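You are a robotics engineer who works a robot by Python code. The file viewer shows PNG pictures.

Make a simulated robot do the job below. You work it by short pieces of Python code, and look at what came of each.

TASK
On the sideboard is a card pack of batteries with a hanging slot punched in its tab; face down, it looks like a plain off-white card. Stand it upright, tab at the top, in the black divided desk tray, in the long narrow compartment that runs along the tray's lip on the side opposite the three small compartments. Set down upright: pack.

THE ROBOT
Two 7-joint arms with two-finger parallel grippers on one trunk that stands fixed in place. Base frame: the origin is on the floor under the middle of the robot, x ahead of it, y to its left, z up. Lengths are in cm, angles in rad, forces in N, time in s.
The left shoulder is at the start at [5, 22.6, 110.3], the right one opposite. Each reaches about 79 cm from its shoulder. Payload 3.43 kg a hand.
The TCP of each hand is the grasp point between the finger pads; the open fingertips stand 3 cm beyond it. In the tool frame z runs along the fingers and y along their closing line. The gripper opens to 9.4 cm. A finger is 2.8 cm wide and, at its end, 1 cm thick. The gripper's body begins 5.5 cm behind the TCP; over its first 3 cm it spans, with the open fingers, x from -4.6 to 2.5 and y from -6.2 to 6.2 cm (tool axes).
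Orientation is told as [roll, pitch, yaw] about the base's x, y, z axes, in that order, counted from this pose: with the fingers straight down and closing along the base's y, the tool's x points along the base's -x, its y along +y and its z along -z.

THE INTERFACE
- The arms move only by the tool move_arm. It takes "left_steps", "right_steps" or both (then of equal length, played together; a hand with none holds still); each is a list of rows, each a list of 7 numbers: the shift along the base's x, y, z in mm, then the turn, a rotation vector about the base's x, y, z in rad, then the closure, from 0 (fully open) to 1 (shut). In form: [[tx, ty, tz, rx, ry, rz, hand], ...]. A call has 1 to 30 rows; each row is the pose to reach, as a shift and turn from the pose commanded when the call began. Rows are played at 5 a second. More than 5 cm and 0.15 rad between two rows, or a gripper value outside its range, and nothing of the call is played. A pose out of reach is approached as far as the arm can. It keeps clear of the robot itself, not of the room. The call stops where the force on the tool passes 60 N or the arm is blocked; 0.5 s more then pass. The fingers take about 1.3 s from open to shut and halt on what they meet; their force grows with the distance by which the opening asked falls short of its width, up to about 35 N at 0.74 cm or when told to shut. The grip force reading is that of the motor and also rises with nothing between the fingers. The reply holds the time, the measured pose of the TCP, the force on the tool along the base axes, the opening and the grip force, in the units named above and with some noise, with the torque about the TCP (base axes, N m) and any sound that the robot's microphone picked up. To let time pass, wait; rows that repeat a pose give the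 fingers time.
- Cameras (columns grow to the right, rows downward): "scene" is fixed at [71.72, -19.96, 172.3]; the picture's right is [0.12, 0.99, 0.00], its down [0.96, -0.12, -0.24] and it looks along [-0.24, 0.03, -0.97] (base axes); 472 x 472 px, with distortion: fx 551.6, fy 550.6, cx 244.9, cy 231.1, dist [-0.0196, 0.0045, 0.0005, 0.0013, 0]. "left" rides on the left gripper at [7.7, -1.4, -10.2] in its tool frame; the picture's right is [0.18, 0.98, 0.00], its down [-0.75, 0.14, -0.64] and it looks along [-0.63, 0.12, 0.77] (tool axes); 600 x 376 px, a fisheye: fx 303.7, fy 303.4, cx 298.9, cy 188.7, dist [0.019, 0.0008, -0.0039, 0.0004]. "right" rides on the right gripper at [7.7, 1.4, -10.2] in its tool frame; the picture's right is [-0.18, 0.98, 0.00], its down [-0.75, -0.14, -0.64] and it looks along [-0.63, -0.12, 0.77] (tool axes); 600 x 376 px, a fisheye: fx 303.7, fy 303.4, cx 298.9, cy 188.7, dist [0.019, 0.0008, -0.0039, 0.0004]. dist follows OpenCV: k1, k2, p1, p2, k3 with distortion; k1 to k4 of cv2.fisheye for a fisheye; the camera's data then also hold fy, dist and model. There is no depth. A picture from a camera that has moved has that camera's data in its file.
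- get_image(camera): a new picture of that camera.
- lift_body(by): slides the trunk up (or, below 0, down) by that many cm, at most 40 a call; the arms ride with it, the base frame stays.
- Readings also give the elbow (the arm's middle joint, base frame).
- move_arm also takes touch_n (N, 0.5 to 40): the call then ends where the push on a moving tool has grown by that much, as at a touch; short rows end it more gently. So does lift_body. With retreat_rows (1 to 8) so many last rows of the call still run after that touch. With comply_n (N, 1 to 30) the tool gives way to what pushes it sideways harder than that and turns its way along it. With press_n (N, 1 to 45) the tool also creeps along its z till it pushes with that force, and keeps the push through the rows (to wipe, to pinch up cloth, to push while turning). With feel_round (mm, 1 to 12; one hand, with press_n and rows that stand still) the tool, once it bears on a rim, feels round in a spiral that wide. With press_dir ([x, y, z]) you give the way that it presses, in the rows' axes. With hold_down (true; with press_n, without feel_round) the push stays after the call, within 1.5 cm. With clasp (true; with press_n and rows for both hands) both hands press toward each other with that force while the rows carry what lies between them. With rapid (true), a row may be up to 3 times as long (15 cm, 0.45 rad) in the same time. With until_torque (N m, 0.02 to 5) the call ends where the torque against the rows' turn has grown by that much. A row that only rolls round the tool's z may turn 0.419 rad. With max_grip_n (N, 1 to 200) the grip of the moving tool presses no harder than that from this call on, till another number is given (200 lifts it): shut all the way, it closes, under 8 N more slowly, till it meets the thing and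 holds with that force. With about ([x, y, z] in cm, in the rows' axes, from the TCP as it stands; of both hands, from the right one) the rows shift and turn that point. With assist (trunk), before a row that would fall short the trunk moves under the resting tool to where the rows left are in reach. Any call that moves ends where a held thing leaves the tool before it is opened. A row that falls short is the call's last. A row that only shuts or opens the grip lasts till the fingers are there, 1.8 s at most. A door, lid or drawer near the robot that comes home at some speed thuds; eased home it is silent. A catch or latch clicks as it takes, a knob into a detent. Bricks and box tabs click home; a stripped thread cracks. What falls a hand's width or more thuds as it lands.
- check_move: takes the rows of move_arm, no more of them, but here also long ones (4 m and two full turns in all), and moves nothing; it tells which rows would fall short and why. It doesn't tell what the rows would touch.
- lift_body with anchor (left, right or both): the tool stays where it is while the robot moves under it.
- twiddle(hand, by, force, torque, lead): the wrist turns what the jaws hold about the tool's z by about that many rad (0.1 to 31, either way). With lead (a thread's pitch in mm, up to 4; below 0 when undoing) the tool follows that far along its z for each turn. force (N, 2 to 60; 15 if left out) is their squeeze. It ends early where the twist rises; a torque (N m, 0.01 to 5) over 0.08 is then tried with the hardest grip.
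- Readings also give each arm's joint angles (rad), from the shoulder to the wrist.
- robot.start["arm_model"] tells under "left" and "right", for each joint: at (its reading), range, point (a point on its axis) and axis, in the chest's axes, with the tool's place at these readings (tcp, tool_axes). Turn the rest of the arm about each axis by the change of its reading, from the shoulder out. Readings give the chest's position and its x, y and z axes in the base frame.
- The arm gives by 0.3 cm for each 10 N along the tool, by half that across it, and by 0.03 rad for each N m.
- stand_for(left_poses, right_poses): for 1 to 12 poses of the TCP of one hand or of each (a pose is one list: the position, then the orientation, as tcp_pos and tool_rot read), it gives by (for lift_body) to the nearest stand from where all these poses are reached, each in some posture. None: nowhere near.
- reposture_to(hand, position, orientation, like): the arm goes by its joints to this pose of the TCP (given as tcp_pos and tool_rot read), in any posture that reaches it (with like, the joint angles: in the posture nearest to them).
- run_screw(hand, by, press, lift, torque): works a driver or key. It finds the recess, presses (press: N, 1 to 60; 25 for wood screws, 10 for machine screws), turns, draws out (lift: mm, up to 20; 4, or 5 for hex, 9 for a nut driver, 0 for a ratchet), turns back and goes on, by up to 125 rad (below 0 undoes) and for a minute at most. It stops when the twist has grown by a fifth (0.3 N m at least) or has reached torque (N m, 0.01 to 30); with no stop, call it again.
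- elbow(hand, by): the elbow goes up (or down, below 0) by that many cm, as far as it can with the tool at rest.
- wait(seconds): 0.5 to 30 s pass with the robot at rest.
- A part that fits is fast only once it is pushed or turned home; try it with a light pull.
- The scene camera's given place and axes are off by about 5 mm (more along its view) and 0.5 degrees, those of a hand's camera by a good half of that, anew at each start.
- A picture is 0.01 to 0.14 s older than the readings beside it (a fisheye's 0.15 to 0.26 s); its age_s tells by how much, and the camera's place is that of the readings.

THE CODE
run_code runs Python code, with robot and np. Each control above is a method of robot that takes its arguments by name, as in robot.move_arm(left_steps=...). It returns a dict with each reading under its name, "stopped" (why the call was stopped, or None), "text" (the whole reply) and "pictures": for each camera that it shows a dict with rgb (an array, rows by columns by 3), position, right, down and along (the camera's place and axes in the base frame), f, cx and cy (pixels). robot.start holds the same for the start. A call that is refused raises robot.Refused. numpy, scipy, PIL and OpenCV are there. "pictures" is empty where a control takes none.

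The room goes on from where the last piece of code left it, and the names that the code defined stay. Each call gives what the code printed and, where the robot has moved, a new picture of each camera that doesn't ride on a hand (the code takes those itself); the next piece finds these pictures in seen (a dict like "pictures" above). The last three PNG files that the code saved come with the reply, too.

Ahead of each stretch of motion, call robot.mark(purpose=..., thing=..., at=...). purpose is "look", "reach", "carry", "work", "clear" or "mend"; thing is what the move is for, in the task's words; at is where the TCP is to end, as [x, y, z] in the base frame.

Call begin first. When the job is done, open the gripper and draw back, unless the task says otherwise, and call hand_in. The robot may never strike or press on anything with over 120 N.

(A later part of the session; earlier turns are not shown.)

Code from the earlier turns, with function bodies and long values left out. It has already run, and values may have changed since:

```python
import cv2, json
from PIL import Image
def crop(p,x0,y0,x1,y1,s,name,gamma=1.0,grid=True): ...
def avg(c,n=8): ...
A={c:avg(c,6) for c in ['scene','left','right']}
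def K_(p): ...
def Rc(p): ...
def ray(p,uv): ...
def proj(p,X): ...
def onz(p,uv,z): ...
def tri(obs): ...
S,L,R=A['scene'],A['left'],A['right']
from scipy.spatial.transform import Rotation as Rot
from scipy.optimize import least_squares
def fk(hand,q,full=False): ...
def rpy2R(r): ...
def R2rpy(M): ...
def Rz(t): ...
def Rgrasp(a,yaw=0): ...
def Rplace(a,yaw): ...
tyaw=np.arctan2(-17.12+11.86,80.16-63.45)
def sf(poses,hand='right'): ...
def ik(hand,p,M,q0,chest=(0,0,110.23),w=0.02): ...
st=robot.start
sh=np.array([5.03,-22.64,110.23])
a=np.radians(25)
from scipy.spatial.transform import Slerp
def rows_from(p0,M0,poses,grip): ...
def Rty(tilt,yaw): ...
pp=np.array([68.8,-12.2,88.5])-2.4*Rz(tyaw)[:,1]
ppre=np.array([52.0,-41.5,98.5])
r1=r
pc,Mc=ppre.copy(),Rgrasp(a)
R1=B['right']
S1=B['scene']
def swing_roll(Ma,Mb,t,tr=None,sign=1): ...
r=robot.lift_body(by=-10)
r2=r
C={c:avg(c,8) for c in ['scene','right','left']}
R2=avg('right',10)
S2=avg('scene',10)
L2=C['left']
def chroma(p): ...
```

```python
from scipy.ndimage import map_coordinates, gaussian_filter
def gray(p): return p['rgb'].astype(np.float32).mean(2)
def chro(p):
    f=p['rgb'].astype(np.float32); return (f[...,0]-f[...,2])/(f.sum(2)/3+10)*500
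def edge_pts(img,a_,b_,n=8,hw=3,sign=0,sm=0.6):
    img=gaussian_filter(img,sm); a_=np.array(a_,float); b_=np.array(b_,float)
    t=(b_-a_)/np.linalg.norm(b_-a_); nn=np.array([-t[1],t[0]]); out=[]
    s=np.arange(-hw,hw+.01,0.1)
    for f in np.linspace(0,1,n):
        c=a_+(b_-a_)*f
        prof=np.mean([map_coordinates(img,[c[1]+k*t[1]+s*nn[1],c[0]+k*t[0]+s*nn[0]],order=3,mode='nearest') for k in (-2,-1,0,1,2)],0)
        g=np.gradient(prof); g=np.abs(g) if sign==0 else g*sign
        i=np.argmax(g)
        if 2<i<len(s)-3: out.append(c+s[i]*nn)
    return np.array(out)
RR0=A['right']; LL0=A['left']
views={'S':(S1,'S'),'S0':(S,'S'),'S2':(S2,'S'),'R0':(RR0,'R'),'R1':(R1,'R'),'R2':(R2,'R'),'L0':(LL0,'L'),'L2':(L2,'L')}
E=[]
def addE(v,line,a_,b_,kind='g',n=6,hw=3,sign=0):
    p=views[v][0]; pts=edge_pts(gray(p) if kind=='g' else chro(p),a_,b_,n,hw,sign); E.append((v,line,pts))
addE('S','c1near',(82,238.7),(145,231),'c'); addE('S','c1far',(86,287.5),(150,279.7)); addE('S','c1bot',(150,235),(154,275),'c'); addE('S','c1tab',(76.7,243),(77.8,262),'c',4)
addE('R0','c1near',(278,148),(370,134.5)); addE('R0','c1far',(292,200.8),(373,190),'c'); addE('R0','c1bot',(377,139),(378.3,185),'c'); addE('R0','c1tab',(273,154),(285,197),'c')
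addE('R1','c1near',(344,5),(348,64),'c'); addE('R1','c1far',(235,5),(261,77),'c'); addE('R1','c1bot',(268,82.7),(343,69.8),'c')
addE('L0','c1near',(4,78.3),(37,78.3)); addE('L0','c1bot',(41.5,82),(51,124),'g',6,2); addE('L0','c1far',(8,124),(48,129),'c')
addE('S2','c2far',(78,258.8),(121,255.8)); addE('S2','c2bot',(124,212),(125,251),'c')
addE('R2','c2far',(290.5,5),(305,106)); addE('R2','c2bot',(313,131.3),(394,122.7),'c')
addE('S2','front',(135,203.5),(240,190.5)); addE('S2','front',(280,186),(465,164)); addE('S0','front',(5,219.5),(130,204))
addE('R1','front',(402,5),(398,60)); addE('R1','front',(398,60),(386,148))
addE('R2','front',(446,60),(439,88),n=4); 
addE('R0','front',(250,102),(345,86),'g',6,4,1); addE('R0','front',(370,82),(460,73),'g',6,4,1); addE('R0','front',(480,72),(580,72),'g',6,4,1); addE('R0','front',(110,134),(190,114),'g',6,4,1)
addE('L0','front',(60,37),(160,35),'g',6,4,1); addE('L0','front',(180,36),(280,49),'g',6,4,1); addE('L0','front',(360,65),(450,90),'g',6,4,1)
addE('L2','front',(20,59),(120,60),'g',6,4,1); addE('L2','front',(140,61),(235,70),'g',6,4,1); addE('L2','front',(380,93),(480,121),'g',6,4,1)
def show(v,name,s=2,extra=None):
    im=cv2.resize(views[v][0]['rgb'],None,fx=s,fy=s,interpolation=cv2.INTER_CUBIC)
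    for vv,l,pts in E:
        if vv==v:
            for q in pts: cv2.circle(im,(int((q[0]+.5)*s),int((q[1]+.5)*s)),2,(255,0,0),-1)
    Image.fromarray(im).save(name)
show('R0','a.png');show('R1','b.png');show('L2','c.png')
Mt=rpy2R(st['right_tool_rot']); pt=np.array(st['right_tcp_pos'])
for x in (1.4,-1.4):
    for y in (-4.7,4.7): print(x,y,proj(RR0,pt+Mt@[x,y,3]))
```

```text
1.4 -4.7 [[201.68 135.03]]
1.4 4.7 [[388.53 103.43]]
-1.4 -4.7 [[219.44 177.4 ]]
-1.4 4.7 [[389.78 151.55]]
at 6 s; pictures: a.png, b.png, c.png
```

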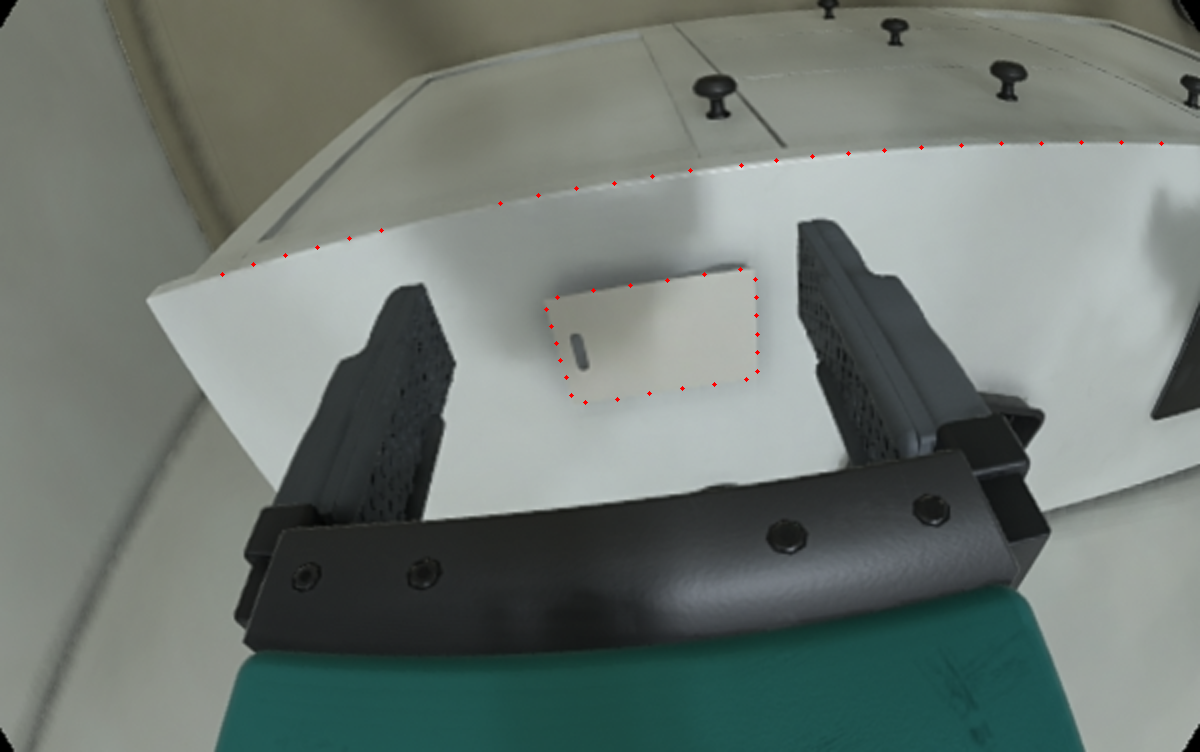

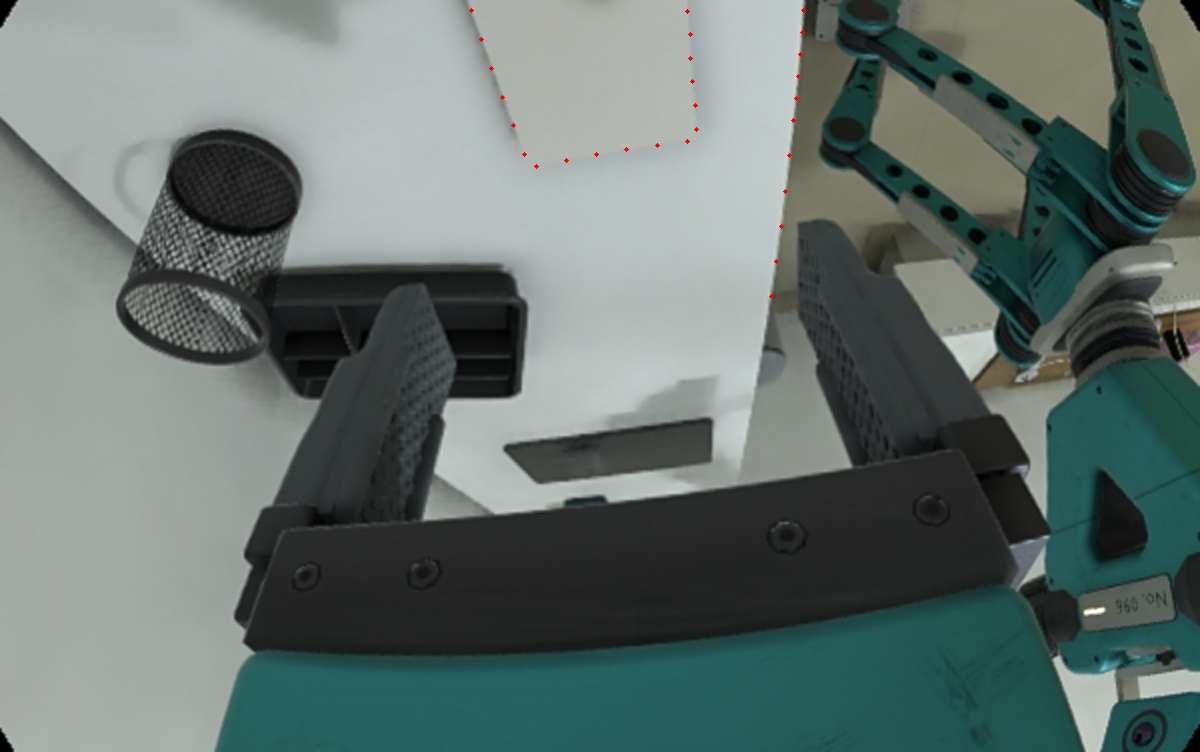

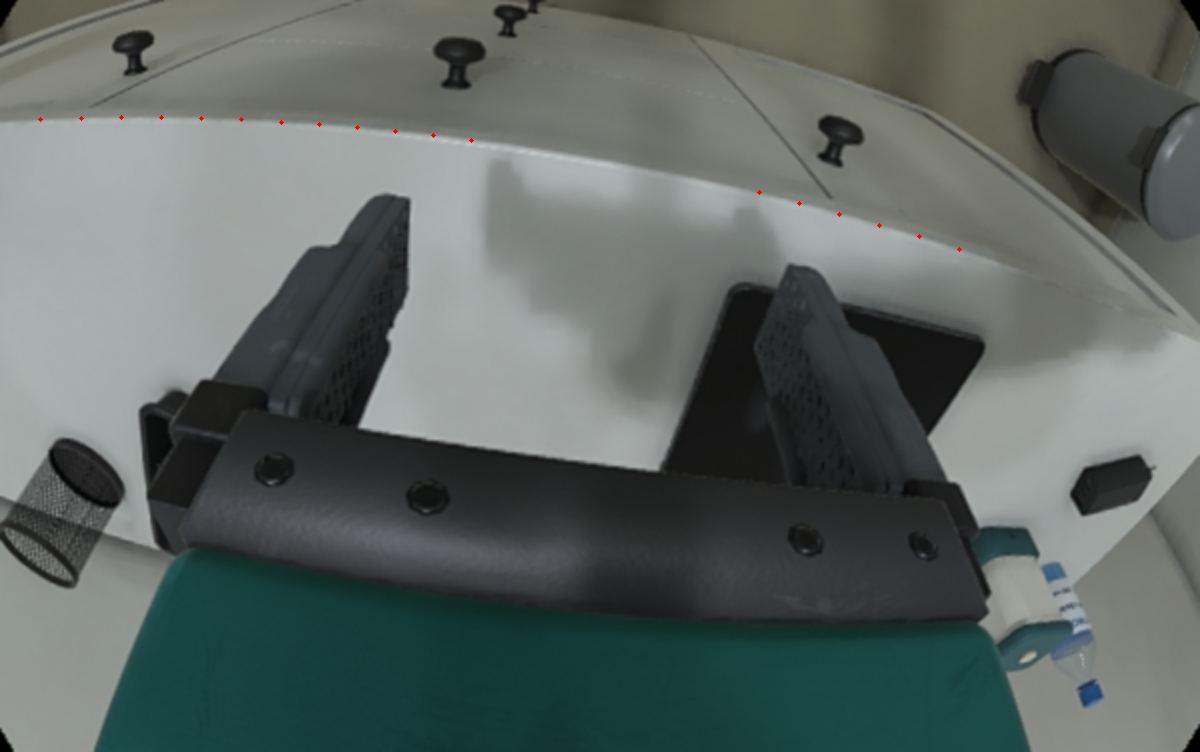

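```python
def corr(p,d):
    q=dict(p); M=Rc(p); q['position']=np.array(p['position'])+M@d[:3]
    M2=M@Rot.from_rotvec(d[3:]).as_matrix(); q['right'],q['down'],q['along']=M2.T; return q
def mount(p,pos,rot):
    Mt=rpy2R(rot); return Mt.T@(p['position']-np.array(pos)),Mt.T@Rc(p)
print(mount(RR0,st['right_tcp_pos'],st['right_tool_rot']),mount(R1,r1['right_tcp_pos'],r1['right_tool_rot'])[0],mount(R2,r2['right_tcp_pos'],r2['right_tool_rot'])[0])
def mean_mount(ms):
    return np.mean([m[0] for m in ms],0),Rot.from_matrix([m[1] for m in ms]).mean().as_matrix()
MR=mean_mount([mount(RR0,st['right_tcp_pos'],st['right_tool_rot']),mount(R1,r1['right_tcp_pos'],r1['right_tool_rot']),mount(R2,r2['right_tcp_pos'],r2['right_tool_rot'])])
ML=mean_mount([mount(LL0,st['left_tcp_pos'],st['left_tool_rot']),mount(L2,r2['left_tcp_pos'],r2['left_tool_rot'])])
def toolpose(p,m=None):
    m=MR if m is None else m
    Mt=Rc(p)@m[1].T; return p['position']-Mt@m[0],Mt
def toolcam(p,m):
    q=dict(p); q['position']=m[0]; q['right'],q['down'],q['along']=m[1].T; return q
TR,TL=toolcam(RR0,MR),toolcam(LL0,ML)
names=dict(W=8.4,H=12.3,zc=82,x1=52,y1=-32,t1=0,x2=47,y2=-36,t2=0,zt=80.3,xf=42,tf=0,fx=1.35,fy=4.7,fz=3.0,sx=2.5,sz=-6.2,sy1=4,sy2=2)
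def unpack(v):
    d={'S':v[:6],'R':v[6:12],'L':v[12:18]}; d.update(zip(names,v[18:])); return d
def lines(d):
    Ls={}
    for k in '12':
        c=np.array([d['x'+k],d['y'+k],d['zc']]); M=Rz(d['t'+k]); ex,ey=M[:,0],M[:,1]
        Ls['c'+k+'near']=(c-ex*d['W']/2,ey); Ls['c'+k+'far']=(c+ex*d['W']/2,ey); Ls['c'+k+'bot']=(c,ex); Ls['c'+k+'tab']=(c-ey*d['H'],ex)
    Ls['front']=(np.array([d['xf'],-20,d['zt']]),Rz(d['tf'])[:,1]); return Ls
def line_res(p,Ln,pts):
    n=np.cross(Ln[0]-p['position'],Ln[1]); n/=np.linalg.norm(n)
    return [p['f']*(ray(p,q)[1]@n) for q in pts]
tipsR={(1,-1):(210.7,141),(-1,-1):(227.5,181),(1,1):(398.3,111),(-1,1):(398.7,157)}
tipsL={(1,-1):(204.5,99),(-1,-1):(204,144),(1,1):(393.5,131.5),(-1,1):(377,173)}
scrR=[(152.7,288.3),(211.7,286.7),(393,268),(465.5,254.5)]; scrL=[(136.7,234.3),(213.7,248),(402.5,269.7),(461,272.7)]
def resid(v,verbose=False):
    d=unpack(v); Ls=lines(d); out=[]
    cams={k:corr(p,d[c]) for k,(p,c) in views.items()}
    for vv,l,pts in E:
        rr=np.array(line_res(cams[vv],Ls[l],pts)); out+=list(rr/(1.0 if l!='front' else 1.5))
        if verbose: print(vv,l,rr.mean().round(2),rr.std().round(2))
    for T,c,tips,scr in ((TR,'R',tipsR,scrR),(TL,'L',tipsL,scrL)):
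        cam=corr(T,d[c])
        for (sx,sy),uv in tips.items():
            rr=proj(cam,[sx*d['fx'],sy*d['fy'],d['fz']])[0]-uv; out+=list(rr/0.8)
            if verbose: print(c,'tip',rr)
        for y,uv in zip((-d['sy1'],-d['sy2'],d['sy2'],d['sy1']),scr):
            rr=proj(cam,[d['sx'],y,d['sz']])[0]-uv; out+=list(rr/1.0)
            if verbose: print(c,'scr',rr)
    out+=list(d['S'][:3]/[.5,.5,1])+list(d['S'][3:]/0.009)+list(d['R'][:3]/.3)+list(d['R'][3:]/.005)+list(d['L'][:3]/.3)+list(d['L'][3:]/.005)
    out+=[(d['fx']-1.35)/.1,(d['fy']-4.7)/.05,(d['fz']-3)/.07,(d['sx']-2.5)/.2]
    return np.array(out)
v0=np.r_[np.zeros(18),list(names.values())]
sol=least_squares(resid,v0,loss='soft_l1',x_scale='jac'); D=unpack(sol.x); resid(sol.x,True)
sd=unpack(np.sqrt(np.diag(np.linalg.inv(sol.jac.T@sol.jac))))
np.set_printoptions(precision=3,suppress=True)
for k in D: print(k,np.round(D[k],3),np.round(sd[k],3))
cams={k:corr(p,D[c]) for k,(p,c) in views.items()}
print('shadow corner',tri([(cams['S2'],(125.8,261)),(cams['R2'],(297,110))]))
```

```text
(array([  7.78,   1.56, -10.14]), array([[-0.19, -0.75, -0.63],
       [ 0.98, -0.14, -0.12],
       [ 0.  , -0.64,  0.77]])) [  7.69   1.37 -10.16] [  7.6    1.66 -10.03]
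S c1near 0.27 0.06
S c1far 0.4 0.08
S c1bot -0.28 0.2
S c1tab -0.43 0.14
R0 c1near -0.6 0.12
R0 c1far -0.05 0.24
R0 c1bot 0.21 0.16
R0 c1tab 0.2 0.2
R1 c1near 0.22 0.32
R1 c1far -0.13 0.12
R1 c1bot 0.13 0.24
L0 c1near 0.02 0.04
L0 c1bot -0.2 0.06
L0 c1far -0.11 0.16
S2 c2far -1.64 0.19
S2 c2bot 0.73 0.09
R2 c2far 0.36 0.4
R2 c2bot -0.48 0.26
S2 front 0.25 0.12
S2 front 0.01 0.15
S0 front 0.32 0.17
R1 front 0.12 0.13
R1 front -0.35 0.29
R2 front -0.39 0.12
R0 front -0.22 0.17
R0 front 0.03 0.1
R0 front -0.01 0.06
R0 front 0.14 0.09
L0 front 0.53 0.13
L0 front 0.82 0.05
L0 front 0.75 0.15
L2 front -0.5 0.06
L2 front -0.4 0.12
L2 front -0.56 0.1
R tip [-0.22 -0.16]
R tip [-0.84 -0.09]
R tip [-0.52 -0.04]
R tip [-1.14 -1.28]
R scr [-0.03  0.33]
R scr [0.29 0.23]
R scr [0.21 0.05]
R scr [-0.34  0.22]
L tip [ 0.49 -0.03]
L tip [-0.1   1.41]
L tip [0.3  0.44]
L tip [-0.23  0.07]
L scr [-0.1  -0.44]
L scr [-0.08 -0.18]
L scr [-0.09 -0.17]
L scr [ 0.2  -0.01]
S [ 0.343  0.033 -1.058  0.001  0.012  0.001] [0.616 0.43  0.752 0.005 0.007 0.003]
R [-0.613 -0.315 -0.408 -0.003  0.009 -0.001] [0.035 0.065 0.14  0.003 0.002 0.002]
L [ 0.212  0.247 -0.128 -0.    -0.004 -0.007] [0.042 0.064 0.138 0.003 0.003 0.002]
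W 8.494 0.053
H 12.503 0.079
zc 82.058 0.1
x1 51.974 0.054
y1 -31.878 0.065
t1 0.002 0.006
x2 47.752 0.088
y2 -35.934 0.101
t2 -0.047 0.01
zt 79.949 0.109
xf 41.992 0.043
tf 0.002 0.002
fx 1.353 0.024
fy 4.785 0.047
fz 2.975 0.075
sx 2.485 0.113
sz -6.451 0.11
sy1 3.914 0.104
sy2 2.145 0.058
shadow corner (array([ 52.451, -36.629,  80.435]), [0.16, 0.16])
at 6 s; pictures: none, as the robot has not moved
```

```python
MR=(np.array([7.7,1.45,-10.16]),MR[1]); ML=(np.array([7.7,-1.45,-10.16]),ML[1])
TR,TL=toolcam(RR0,MR),toolcam(LL0,ML)
for k in ('R0','R1','R2'): print(k,toolpose(views[k][0])[0],R2rpy(toolpose(views[k][0])[1]))
for rr in (st,r1,r2): print(fk('right',rr['right_joint angles'])[0]+rr['chest position'],rr['right_tcp_pos'])
print([robot.get_image(camera='right')['pictures']['right']['position'] for i in range(3)])
NV=['R0','R1','R2','L0','L2']; base_views=dict(views)
def resid2(v,verbose=False):
    global views
    n=len(NV); dv=v[-3*n:].reshape(n,3)
    views=dict(base_views)
    for k,dd in zip(NV,dv):
        p=dict(base_views[k][0]); p['position']=p['position']+dd; views[k]=(p,base_views[k][1])
    return np.r_[resid(v[:-3*n],verbose),dv.ravel()/0.07]
sol2=least_squares(resid2,np.r_[sol.x,np.zeros(15)],loss='soft_l1',x_scale='jac'); resid2(sol2.x,True)
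D=unpack(sol2.x[:-15]); sd=unpack(np.sqrt(np.diag(np.linalg.inv(sol2.jac.T@sol2.jac)))[:-15])
for k in D: print(k,np.round(D[k],3),np.round(sd[k],3))
print(sol2.x[-15:].reshape(5,3))
cams={k:corr(p,D[c]) for k,(p,c) in views.items()}
print('shadow corner',tri([(cams['S2'],(125.8,261)),(cams['R2'],(297,110))]))
print('divider near end',tri([(cams['S'],(288.5,307)),(cams['R1'],(254,188.3))]),'far',tri([(cams['S'],(270,419)),(cams['R1'],(148,188.5))]))
print('mid div near end',tri([(cams['S'],(265.8,303)),(cams['R1'],(255,177.7))]),'far',tri([(cams['S'],(246.7,415)),(cams['R1'],(141.5,178.5))]))
```

```text
R0 [ 37.463 -38.86  101.986] [-0.002 -0.001 -0.002]
R1 [ 51.976 -41.405  98.467] [-0.001 -0.438  1.573]
R2 [ 51.897 -41.385  88.529] [ 0.    -0.438  1.571]
[ 37.569 -38.947 101.969] [37.55, -38.95, 102.01]
[ 52.023 -41.525  98.428] [51.91, -41.41, 98.46]
[ 52.027 -41.65   88.508] [52.12, -41.53, 88.6]
[array([ 50.45, -52.67,  94.46]), array([ 50.45, -52.67,  94.46]), array([ 50.45, -52.67,  94.46])]
S c1near 0.16 0.06
S c1far 0.28 0.08
S c1bot 0.01 0.2
S c1tab -0.15 0.14
R0 c1near -0.22 0.12
R0 c1far 0.07 0.24
R0 c1bot 0.14 0.18
R0 c1tab 0.08 0.21
R1 c1near 0.07 0.29
R1 c1far -0.15 0.11
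R1 c1bot -0.07 0.24
L0 c1near -0.02 0.04
L0 c1bot -0.14 0.06
L0 c1far -0.08 0.16
S2 c2far -0.85 0.14
S2 c2bot 0.16 0.09
R2 c2far 0.23 0.24
R2 c2bot -0.11 0.23
S2 front 0.23 0.13
S2 front -0.04 0.16
S0 front 0.31 0.18
R1 front 0.19 0.07
R1 front -0.03 0.19
R2 front -0.47 0.07
R0 front -0.27 0.17
R0 front 0.01 0.1
R0 front 0.01 0.06
R0 front 0.06 0.09
L0 front 0.1 0.1
L0 front 0.28 0.04
L0 front 0.21 0.14
L2 front -0.15 0.07
L2 front -0.01 0.12
L2 front -0.25 0.09
R tip [0.221 0.052]
R tip [-0.399  0.198]
R tip [-0.025  0.112]
R tip [-0.567 -1.011]
R scr [-0.205  0.086]
R scr [0.005 0.033]
R scr [ 0.151 -0.022]
R scr [-0.173  0.17 ]
L tip [ 0.383 -0.292]
L tip [-0.186  1.164]
L tip [0.309 0.142]
L tip [-0.215 -0.219]
L scr [ 0.046 -0.202]
L scr [-0.004  0.015]
L scr [-0.173 -0.089]
L scr [0.067 0.035]
S [ 0.35   0.039 -0.623  0.001  0.011  0.001] [0.612 0.429 0.695 0.005 0.007 0.003]
R [-0.499 -0.337 -0.2    0.     0.005 -0.001] [0.039 0.068 0.139 0.003 0.003 0.002]
L [ 0.164  0.164  0.053 -0.001 -0.003 -0.006] [0.045 0.068 0.137 0.003 0.003 0.002]
W 8.47 0.056
H 12.468 0.086
zc 81.925 0.131
x1 51.96 0.078
y1 -31.859 0.096
t1 0.002 0.006
x2 47.611 0.117
y2 -36.049 0.127
t2 -0.053 0.009
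zt 79.923 0.162
xf 42.034 0.072
tf 0.001 0.002
fx 1.339 0.024
fy 4.737 0.043
fz 2.984 0.071
sx 2.458 0.118
sz -6.356 0.116
sy1 3.864 0.101
sy2 2.118 0.057
[[ 0.088  0.059  0.031]
 [ 0.004 -0.015  0.008]
 [-0.133 -0.02  -0.174]
 [-0.061 -0.017  0.01 ]
 [ 0.064  0.     0.017]]
shadow corner (array([ 52.33 , -36.656,  80.195]), [0.1, 0.1])
divider near end (array([ 63.604, -10.437,  82.693]), [0.06, 0.06]) far (array([ 80.515, -15.805,  82.573]), [0.04, 0.04])
mid div near end (array([ 62.437, -14.001,  82.715]), [0.13, 0.13]) far (array([ 79.42 , -19.301,  82.621]), [0.1, 0.1])
at 6 s; pictures: none, as the robot has not moved
```

```python
pc=np.array([52.0,-41.5,88.5]); Mc=Rgrasp(a)
def ease(n):
    t=np.linspace(0,1,n+1)[1:]; return t*t*(3-2*t)
def brief(r):
    print('stopped:',r['stopped']); print('\n'.join(l for l in r['text'].split('\n') if not l.startswith('left') and not l.startswith('chest axes')))
    print('fk',fk('right',r['right_joint angles'])[0]+r['chest position'])
def play(poses,grip,**kw):
    global pc,Mc
    r=robot.move_arm(right_steps=rows_from(pc,Mc,poses,grip),**kw)
    pc,Mc=np.array(poses[-1][0],float),poses[-1][1]
    brief(r); print('cmd',pc,R2rpy(Mc)); return r
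def line(p,M,n):
    sl=Slerp([0,1],Rot.from_matrix([Mc,M])); return [(pc+(np.array(p)-pc)*t,sl(t).as_matrix()) for t in ease(n)]
cyaw=-0.05
Mg=Rgrasp(a,cyaw); pg=np.array([47.62,-36.05,83.75])-7.2*Rz(cyaw)[:,1]
ph=pg-2.6*Mg[:,2]
robot.mark(purpose='reach',thing='card pack of batteries',at=[float(v) for v in pg])
r3=play(line(ph,Mg,6),0)
R3=avg('right',8); S3=avg('scene',8)
crop(R3,0,0,600,376,2,'a.png',grid=False); crop(chroma(R3),150,0,480,220,3,'b.png')
```

```text
stopped: None
clock: 7.3
right_tcp_pos: [47.28, -44.37, 86.02]
right_tool_rot: [0.0, -0.437, 1.526]
right_contact_force: [-0.1, -0.7, -0.3]
right_torque: [0.02, 0.03, -0.04]
right_opening: 9.4
right_gripper_force: 0.0
right_joint angles: [1.276, 1.175, -1.028, 1.206, 1.81, -1.747, -1.459]
right_elbow: [18.08, -49.93, 97.33]
right joints allow a turn about the tool's z of: [4.363, -1.571]
trunk travel left (down, up): [-3.0, 23.6]
chest position: [0.03, -0.11, 100.39]
fk [ 47.252 -44.564  85.996]
cmd [ 47.205 -44.338  86.106] [-0.    -0.436  1.521]
at 7 s; pictures: scene, a.png, b.png
```

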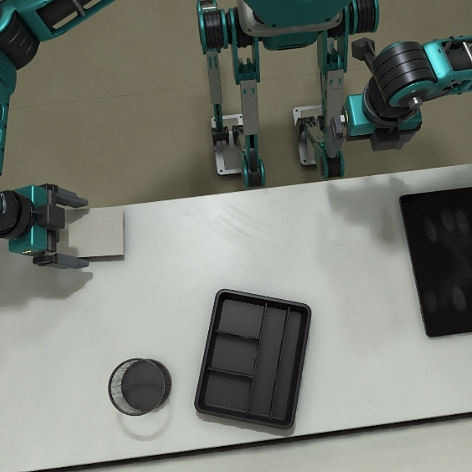

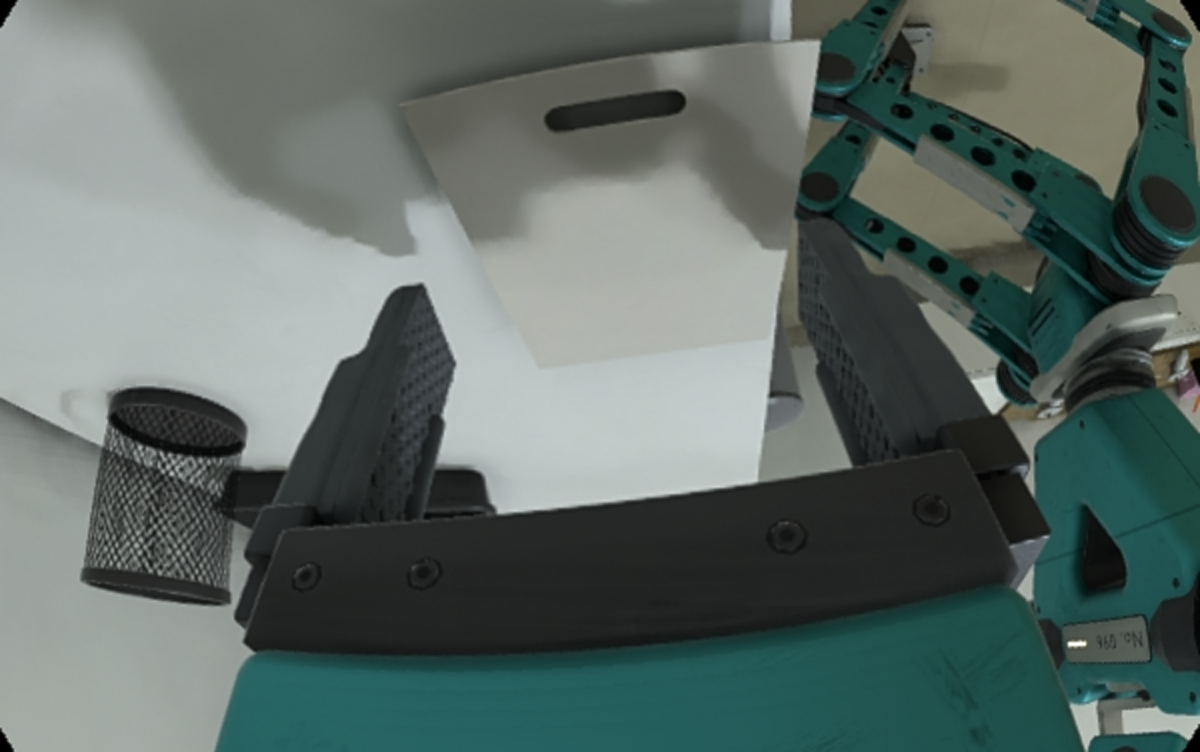

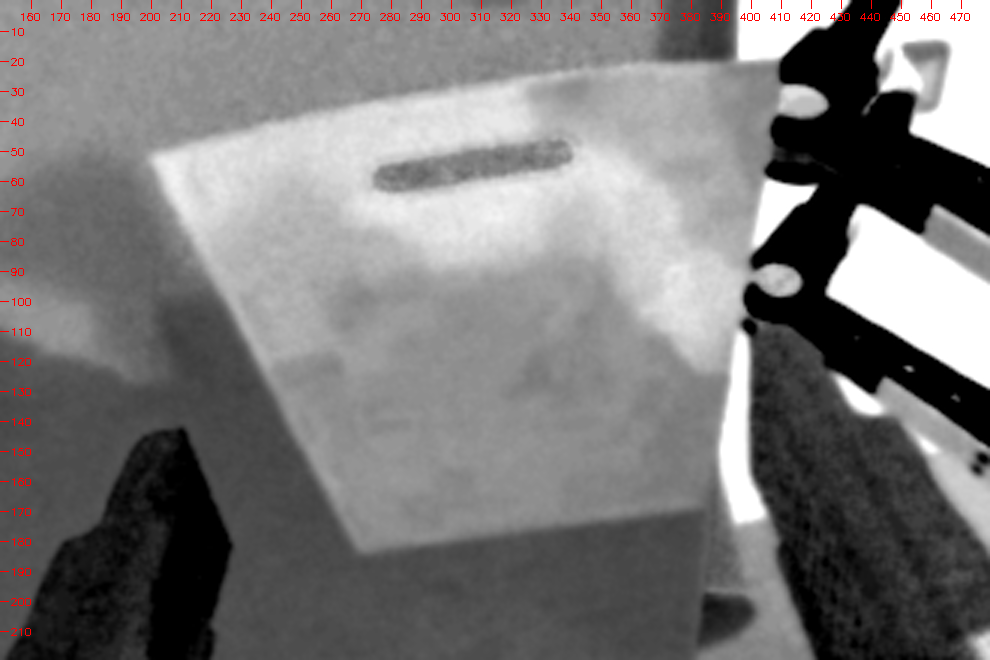

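```python
TC=corr(TR,D['R'])
W,H=8.47,12.47
def card_lines(c,M,W=W,H=H):
    ex,ey=M[:,0],M[:,1]
    return {'near':(c-ex*W/2,ey),'far':(c+ex*W/2,ey),'bot':(c,ex),'tab':(c-ey*H,ex)}
def camat(p,M):
    q=dict(TC); q['position']=p+M@TC['position']; q['right'],q['down'],q['along']=(M@Rc(TC)).T; return q
def fit_card(cam,ed,c0,M0_,flat=False):
    def f(v):
        M=Rot.from_rotvec(v[3:]).as_matrix()@M0_; Ls=card_lines(v[:3],M)
        return np.r_[np.concatenate([line_res(cam,Ls[k],pts) for k,pts in ed]),v[3:5]*(1e4 if flat else 0)]
    s=least_squares(f,np.r_[c0,0,0,0],loss='soft_l1',x_scale='jac')
    return s.x[:3],Rot.from_rotvec(s.x[3:]).as_matrix()@M0_,np.sqrt(np.mean(s.fun**2))
g,ch=gray(R3),chro(R3)
ed=[('far',edge_pts(ch,(204,58),(266,177),12,4)),('bot',edge_pts(ch,(276,183),(378,170),10,4)),
    ('tab',edge_pts(g,(207,49),(290,32),8,4,1)),('tab',edge_pts(g,(295,31),(360,22),8,4,1)),('near',edge_pts(g,(409.5,26),(391,145),12,4))]
for flat in (False,True):
    c,M,e=fit_card(camat(pc,Mc),ed,[47.6,-36,82],Rz(cyaw),flat); print(c,Rot.from_matrix(M).as_rotvec(),e)
cS=cams['S']
for nm,p,e1,e2 in (('S2',S2,((78,258.8),(121,255.8)),((124,212),(125,251))),('S3',S3,((92,256.5),(119,254.7)),((122.5,212),(123.3,250)))):
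    print(nm,np.array([onz(cS,q,81.93) for q in edge_pts(gray(p),*e1,3)])[:,:2].ravel(),np.array([onz(cS,q,81.93) for q in edge_pts(chro(p),*e2,3)])[:,:2].ravel())
crop(S3,20,180,140,280,8,'a.png')
```

```text
[ 46.911 -36.536  81.869] [ 0.002  0.005 -0.064] 0.620370268180623
[ 46.912 -36.549  81.86 ] [ 0.     0.    -0.065] 0.629750914789352
S2 [ 51.233 -44.248  51.457 -40.65   51.681 -37.05 ] [ 44.046 -35.916  47.496 -36.052  50.881 -36.238]
S3 [ 51.01  -41.892  51.17  -39.631  51.331 -37.369] [ 44.007 -36.239  47.372 -36.349  50.666 -36.593]
at 7 s; pictures: a.png
```

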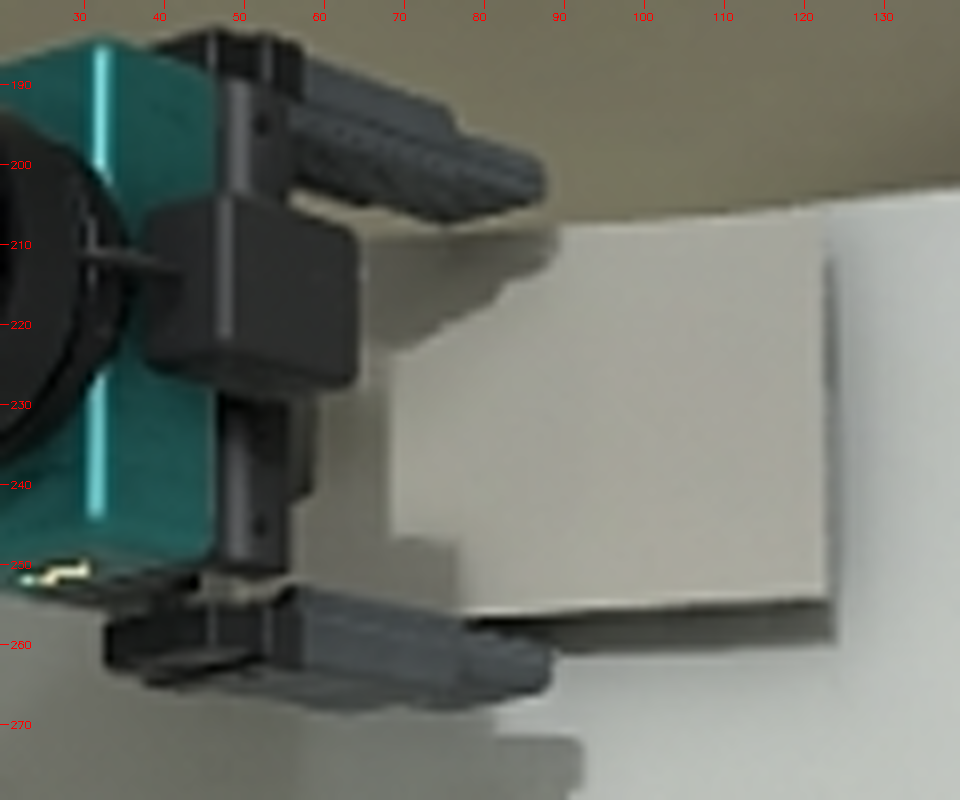

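```python
robot.wait(seconds=0.5)
R3b=avg('right',8)
g,ch=gray(R3b),chro(R3b)
ed=[('far',edge_pts(ch,(204,58),(266,177),12,4)),('bot',edge_pts(ch,(276,183),(378,170),10,4)),
    ('tab',edge_pts(g,(207,49),(290,32),8,4,1)),('tab',edge_pts(g,(295,31),(360,22),8,4,1)),('near',edge_pts(g,(409.5,26),(391,145),12,4))]
c2,M2,e=fit_card(camat(pc,Mc),ed,c,M,True); print(c2,Rot.from_matrix(M2).as_rotvec(),e)
if np.linalg.norm(c2-c)<0.12:
    cyaw=float(Rot.from_matrix(M2).as_rotvec()[2])
    Mg=Rgrasp(a,cyaw); pg=np.array([c2[0],c2[1],83.65])-7.2*Rz(cyaw)[:,1]
    ptop=pg-(pc[2]-pg[2])/np.cos(a)*Mg[:,2]; off=pc-ptop
    sl=Slerp([0,1],Rot.from_matrix([Mc,Mg]))
    fl=[0.35,0.75,1,1,1,1,1,1]; fd=[0.02,0.08,0.2,0.38,0.56,0.74,0.9,1]
    poses=[(ptop+off*(1-l)+(pg-ptop)*d_,sl(l).as_matrix()) for l,d_ in zip(fl,fd)]
    robot.mark(purpose='reach',thing='card pack of batteries',at=[float(v) for v in pg])
    r4=play(poses,0,touch_n=4)
    R4=avg('right',8)
    crop(R4,0,0,600,376,2,'a.png',grid=False); crop(chroma(R4),150,40,480,260,3,'b.png')
```

```text
[ 47.025 -36.457  81.894] [ 0.     0.    -0.065] 0.9035749035139728
at 8 s; pictures: scene
```

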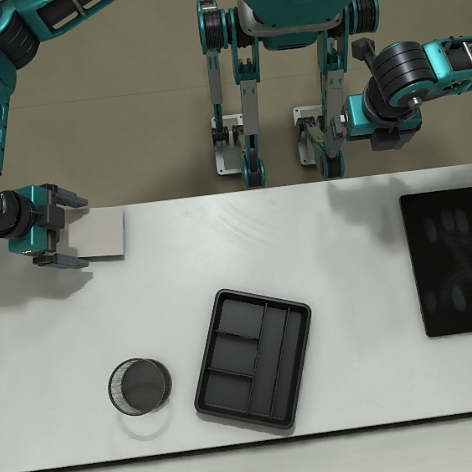

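```python
S3b=avg('scene',8)
e1,e2=((92,256.5),(119,254.7)),((122.5,212),(123.3,250))
dd=[np.r_[edge_pts(gray(p),*e1,5).mean(0),edge_pts(chro(p),*e2,5).mean(0)] for p in (S3,S3b)]
print(dd)
if np.abs(dd[0]-dd[1]).max()<0.4:
    cyaw=float(Rot.from_matrix(M2).as_rotvec()[2])
    Mg=Rgrasp(a,cyaw); pg=np.array([c2[0],c2[1],83.65])-7.2*Rz(cyaw)[:,1]
    ptop=pg-(pc[2]-pg[2])/np.cos(a)*Mg[:,2]; off=pc-ptop
    sl=Slerp([0,1],Rot.from_matrix([Mc,Mg]))
    fl=[0.35,0.75,1,1,1,1,1,1]; fd=[0.02,0.08,0.2,0.38,0.56,0.74,0.9,1]
    poses=[(ptop+off*(1-l)+(pg-ptop)*d_,sl(l).as_matrix()) for l,d_ in zip(fl,fd)]
    robot.mark(purpose='reach',thing='card pack of batteries',at=[float(v) for v in pg])
    r4=play(poses,0,touch_n=4)
    R4=avg('right',8)
    crop(R4,0,0,600,376,2,'a.png',grid=False); crop(chroma(R4),150,40,480,260,3,'b.png')
```

```text
[array([105.467, 255.101, 123.14 , 230.995]), array([105.467, 255.101, 123.08 , 230.996])]
stopped: None
clock: 9.8
right_tcp_pos: [46.58, -43.68, 83.7]
right_tool_rot: [-0.002, -0.434, 1.506]
right_contact_force: [1.0, -0.8, -0.4]
right_torque: [-0.01, 0.01, -0.01]
right_opening: 9.4
right_gripper_force: 0.1
right_joint angles: [1.204, 1.21, -1.031, 1.283, 1.827, -1.669, -1.429]
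right_elbow: [16.68, -50.25, 97.04]
right joints allow a turn about the tool's z of: [4.363, -1.571]
trunk travel left (down, up): [-3.0, 23.6]
chest position: [0.03, -0.11, 100.39]
fk [ 46.564 -43.726  83.694]
cmd [ 46.557 -43.641  83.65 ] [ 0.    -0.436  1.506]
at 10 s; pictures: scene, a.png, b.png
```

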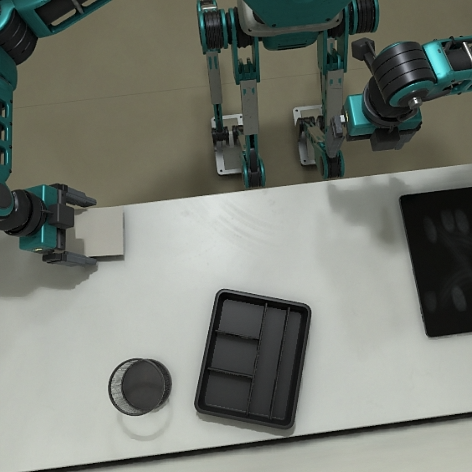

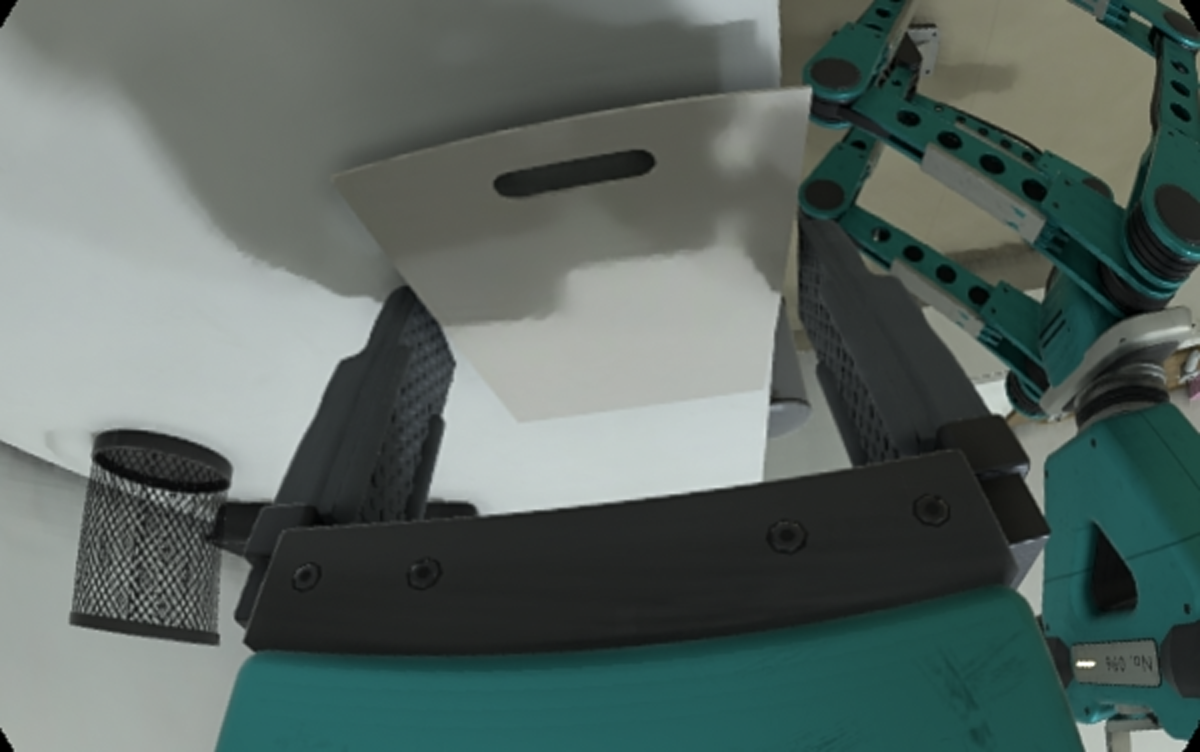

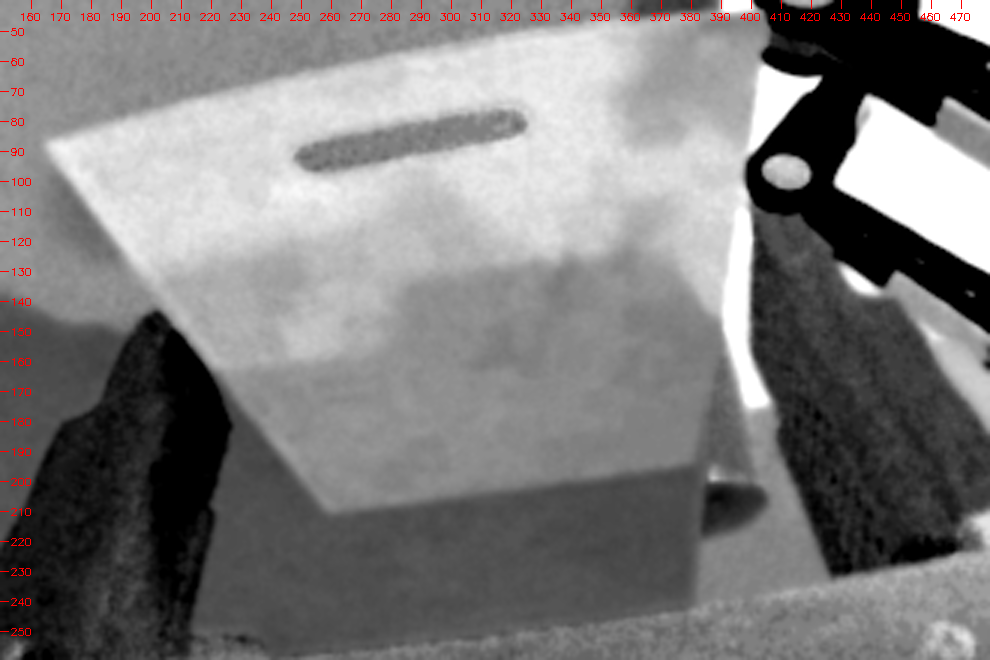

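```python
def track_card(p,ct,Mt,iters=2,hw=5,skip=None,W=W,H=H):
    # card pose in tool frame from edges near the predicted outline
    g,ch=gray(p),chro(p)
    for it in range(iters):
        ed=[]
        ex,ey=Mt[:,0],Mt[:,1]
        cs={'near':(ct-ex*W/2,ct-ex*W/2-ey*H),'far':(ct+ex*W/2,ct+ex*W/2-ey*H),'bot':(ct-ex*W/2,ct+ex*W/2),'tab':(ct-ex*W/2-ey*H,ct+ex*W/2-ey*H)}
        for k,(A_,B_) in cs.items():
            kind=skip[k] if skip else 'g'
            if kind is None: continue
            pts=[]
            for f in np.linspace(0.06,0.94,14):
                u=proj(TC,[A_+(B_-A_)*f,A_+(B_-A_)*(f+0.01)])
                e=edge_pts(g if kind=='g' else ch,u[0],u[1],1,hw if it==0 else 3)
                if len(e): pts.append(e[0])
            if pts: ed.append((k,np.array(pts)))
        ct,Mt,err=fit_card(TC,ed,ct,Mt)
    return ct,Mt,err,ed
ct,Mt_,err,ed=track_card(R4,Mc.T@(c2-pc),Mc.T@M2,skip=dict(near='g',far='c',bot='c',tab='c'))
cw=pc+Mc@ct; print('tool',ct,'world',cw,Rot.from_matrix(Mc@Mt_).as_rotvec(),err)
if abs(ct[1])<0.3 and cw[2]>81.55:
    robot.mark(purpose='reach',thing='card pack of batteries',at=[float(v) for v in pc])
    r5=play([(pc,Mc)]*2,1.0,max_grip_n=18)
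    R5=avg('right',8)
    ct5,Mt5,err,ed=track_card(R5,ct,Mt_,skip=dict(near='g',far='c',bot='c',tab='c'))
    print('tool',ct5,'world',pc+Mc@ct5,Rot.from_matrix(Mc@Mt5).as_rotvec(),err)
    crop(R5,0,0,600,376,2,'a.png',grid=False)
```

```text
tool [-5.593 -0.001  4.814] world [ 47.02  -36.553  81.651] [-0.005  0.    -0.068] 0.763318762266983
stopped: None
clock: 10.9
right_tcp_pos: [46.58, -43.67, 83.7]
right_tool_rot: [-0.002, -0.434, 1.506]
right_contact_force: [-0.8, 0.3, -0.2]
right_mean force: [-0.07, -0.13, -0.14]
right_torque: [0.01, -0.03, -0.04]
right_opening: 8.47
right_gripper_force: 16.2
right_joint angles: [1.204, 1.21, -1.03, 1.283, 1.827, -1.667, -1.429]
right_elbow: [16.68, -50.25, 97.04]
right joints allow a turn about the tool's z of: [4.363, -1.571]
trunk travel left (down, up): [-3.0, 23.6]
chest position: [0.03, -0.11, 100.39]
fk [ 46.615 -43.723  83.728]
cmd [ 46.557 -43.641  83.65 ] [ 0.    -0.436  1.506]
tool [-5.612  0.026  4.707] world [ 46.992 -36.58   81.756] [ 0.005  0.004 -0.062] 0.41898696865715146
at 11 s; pictures: scene, a.png
```

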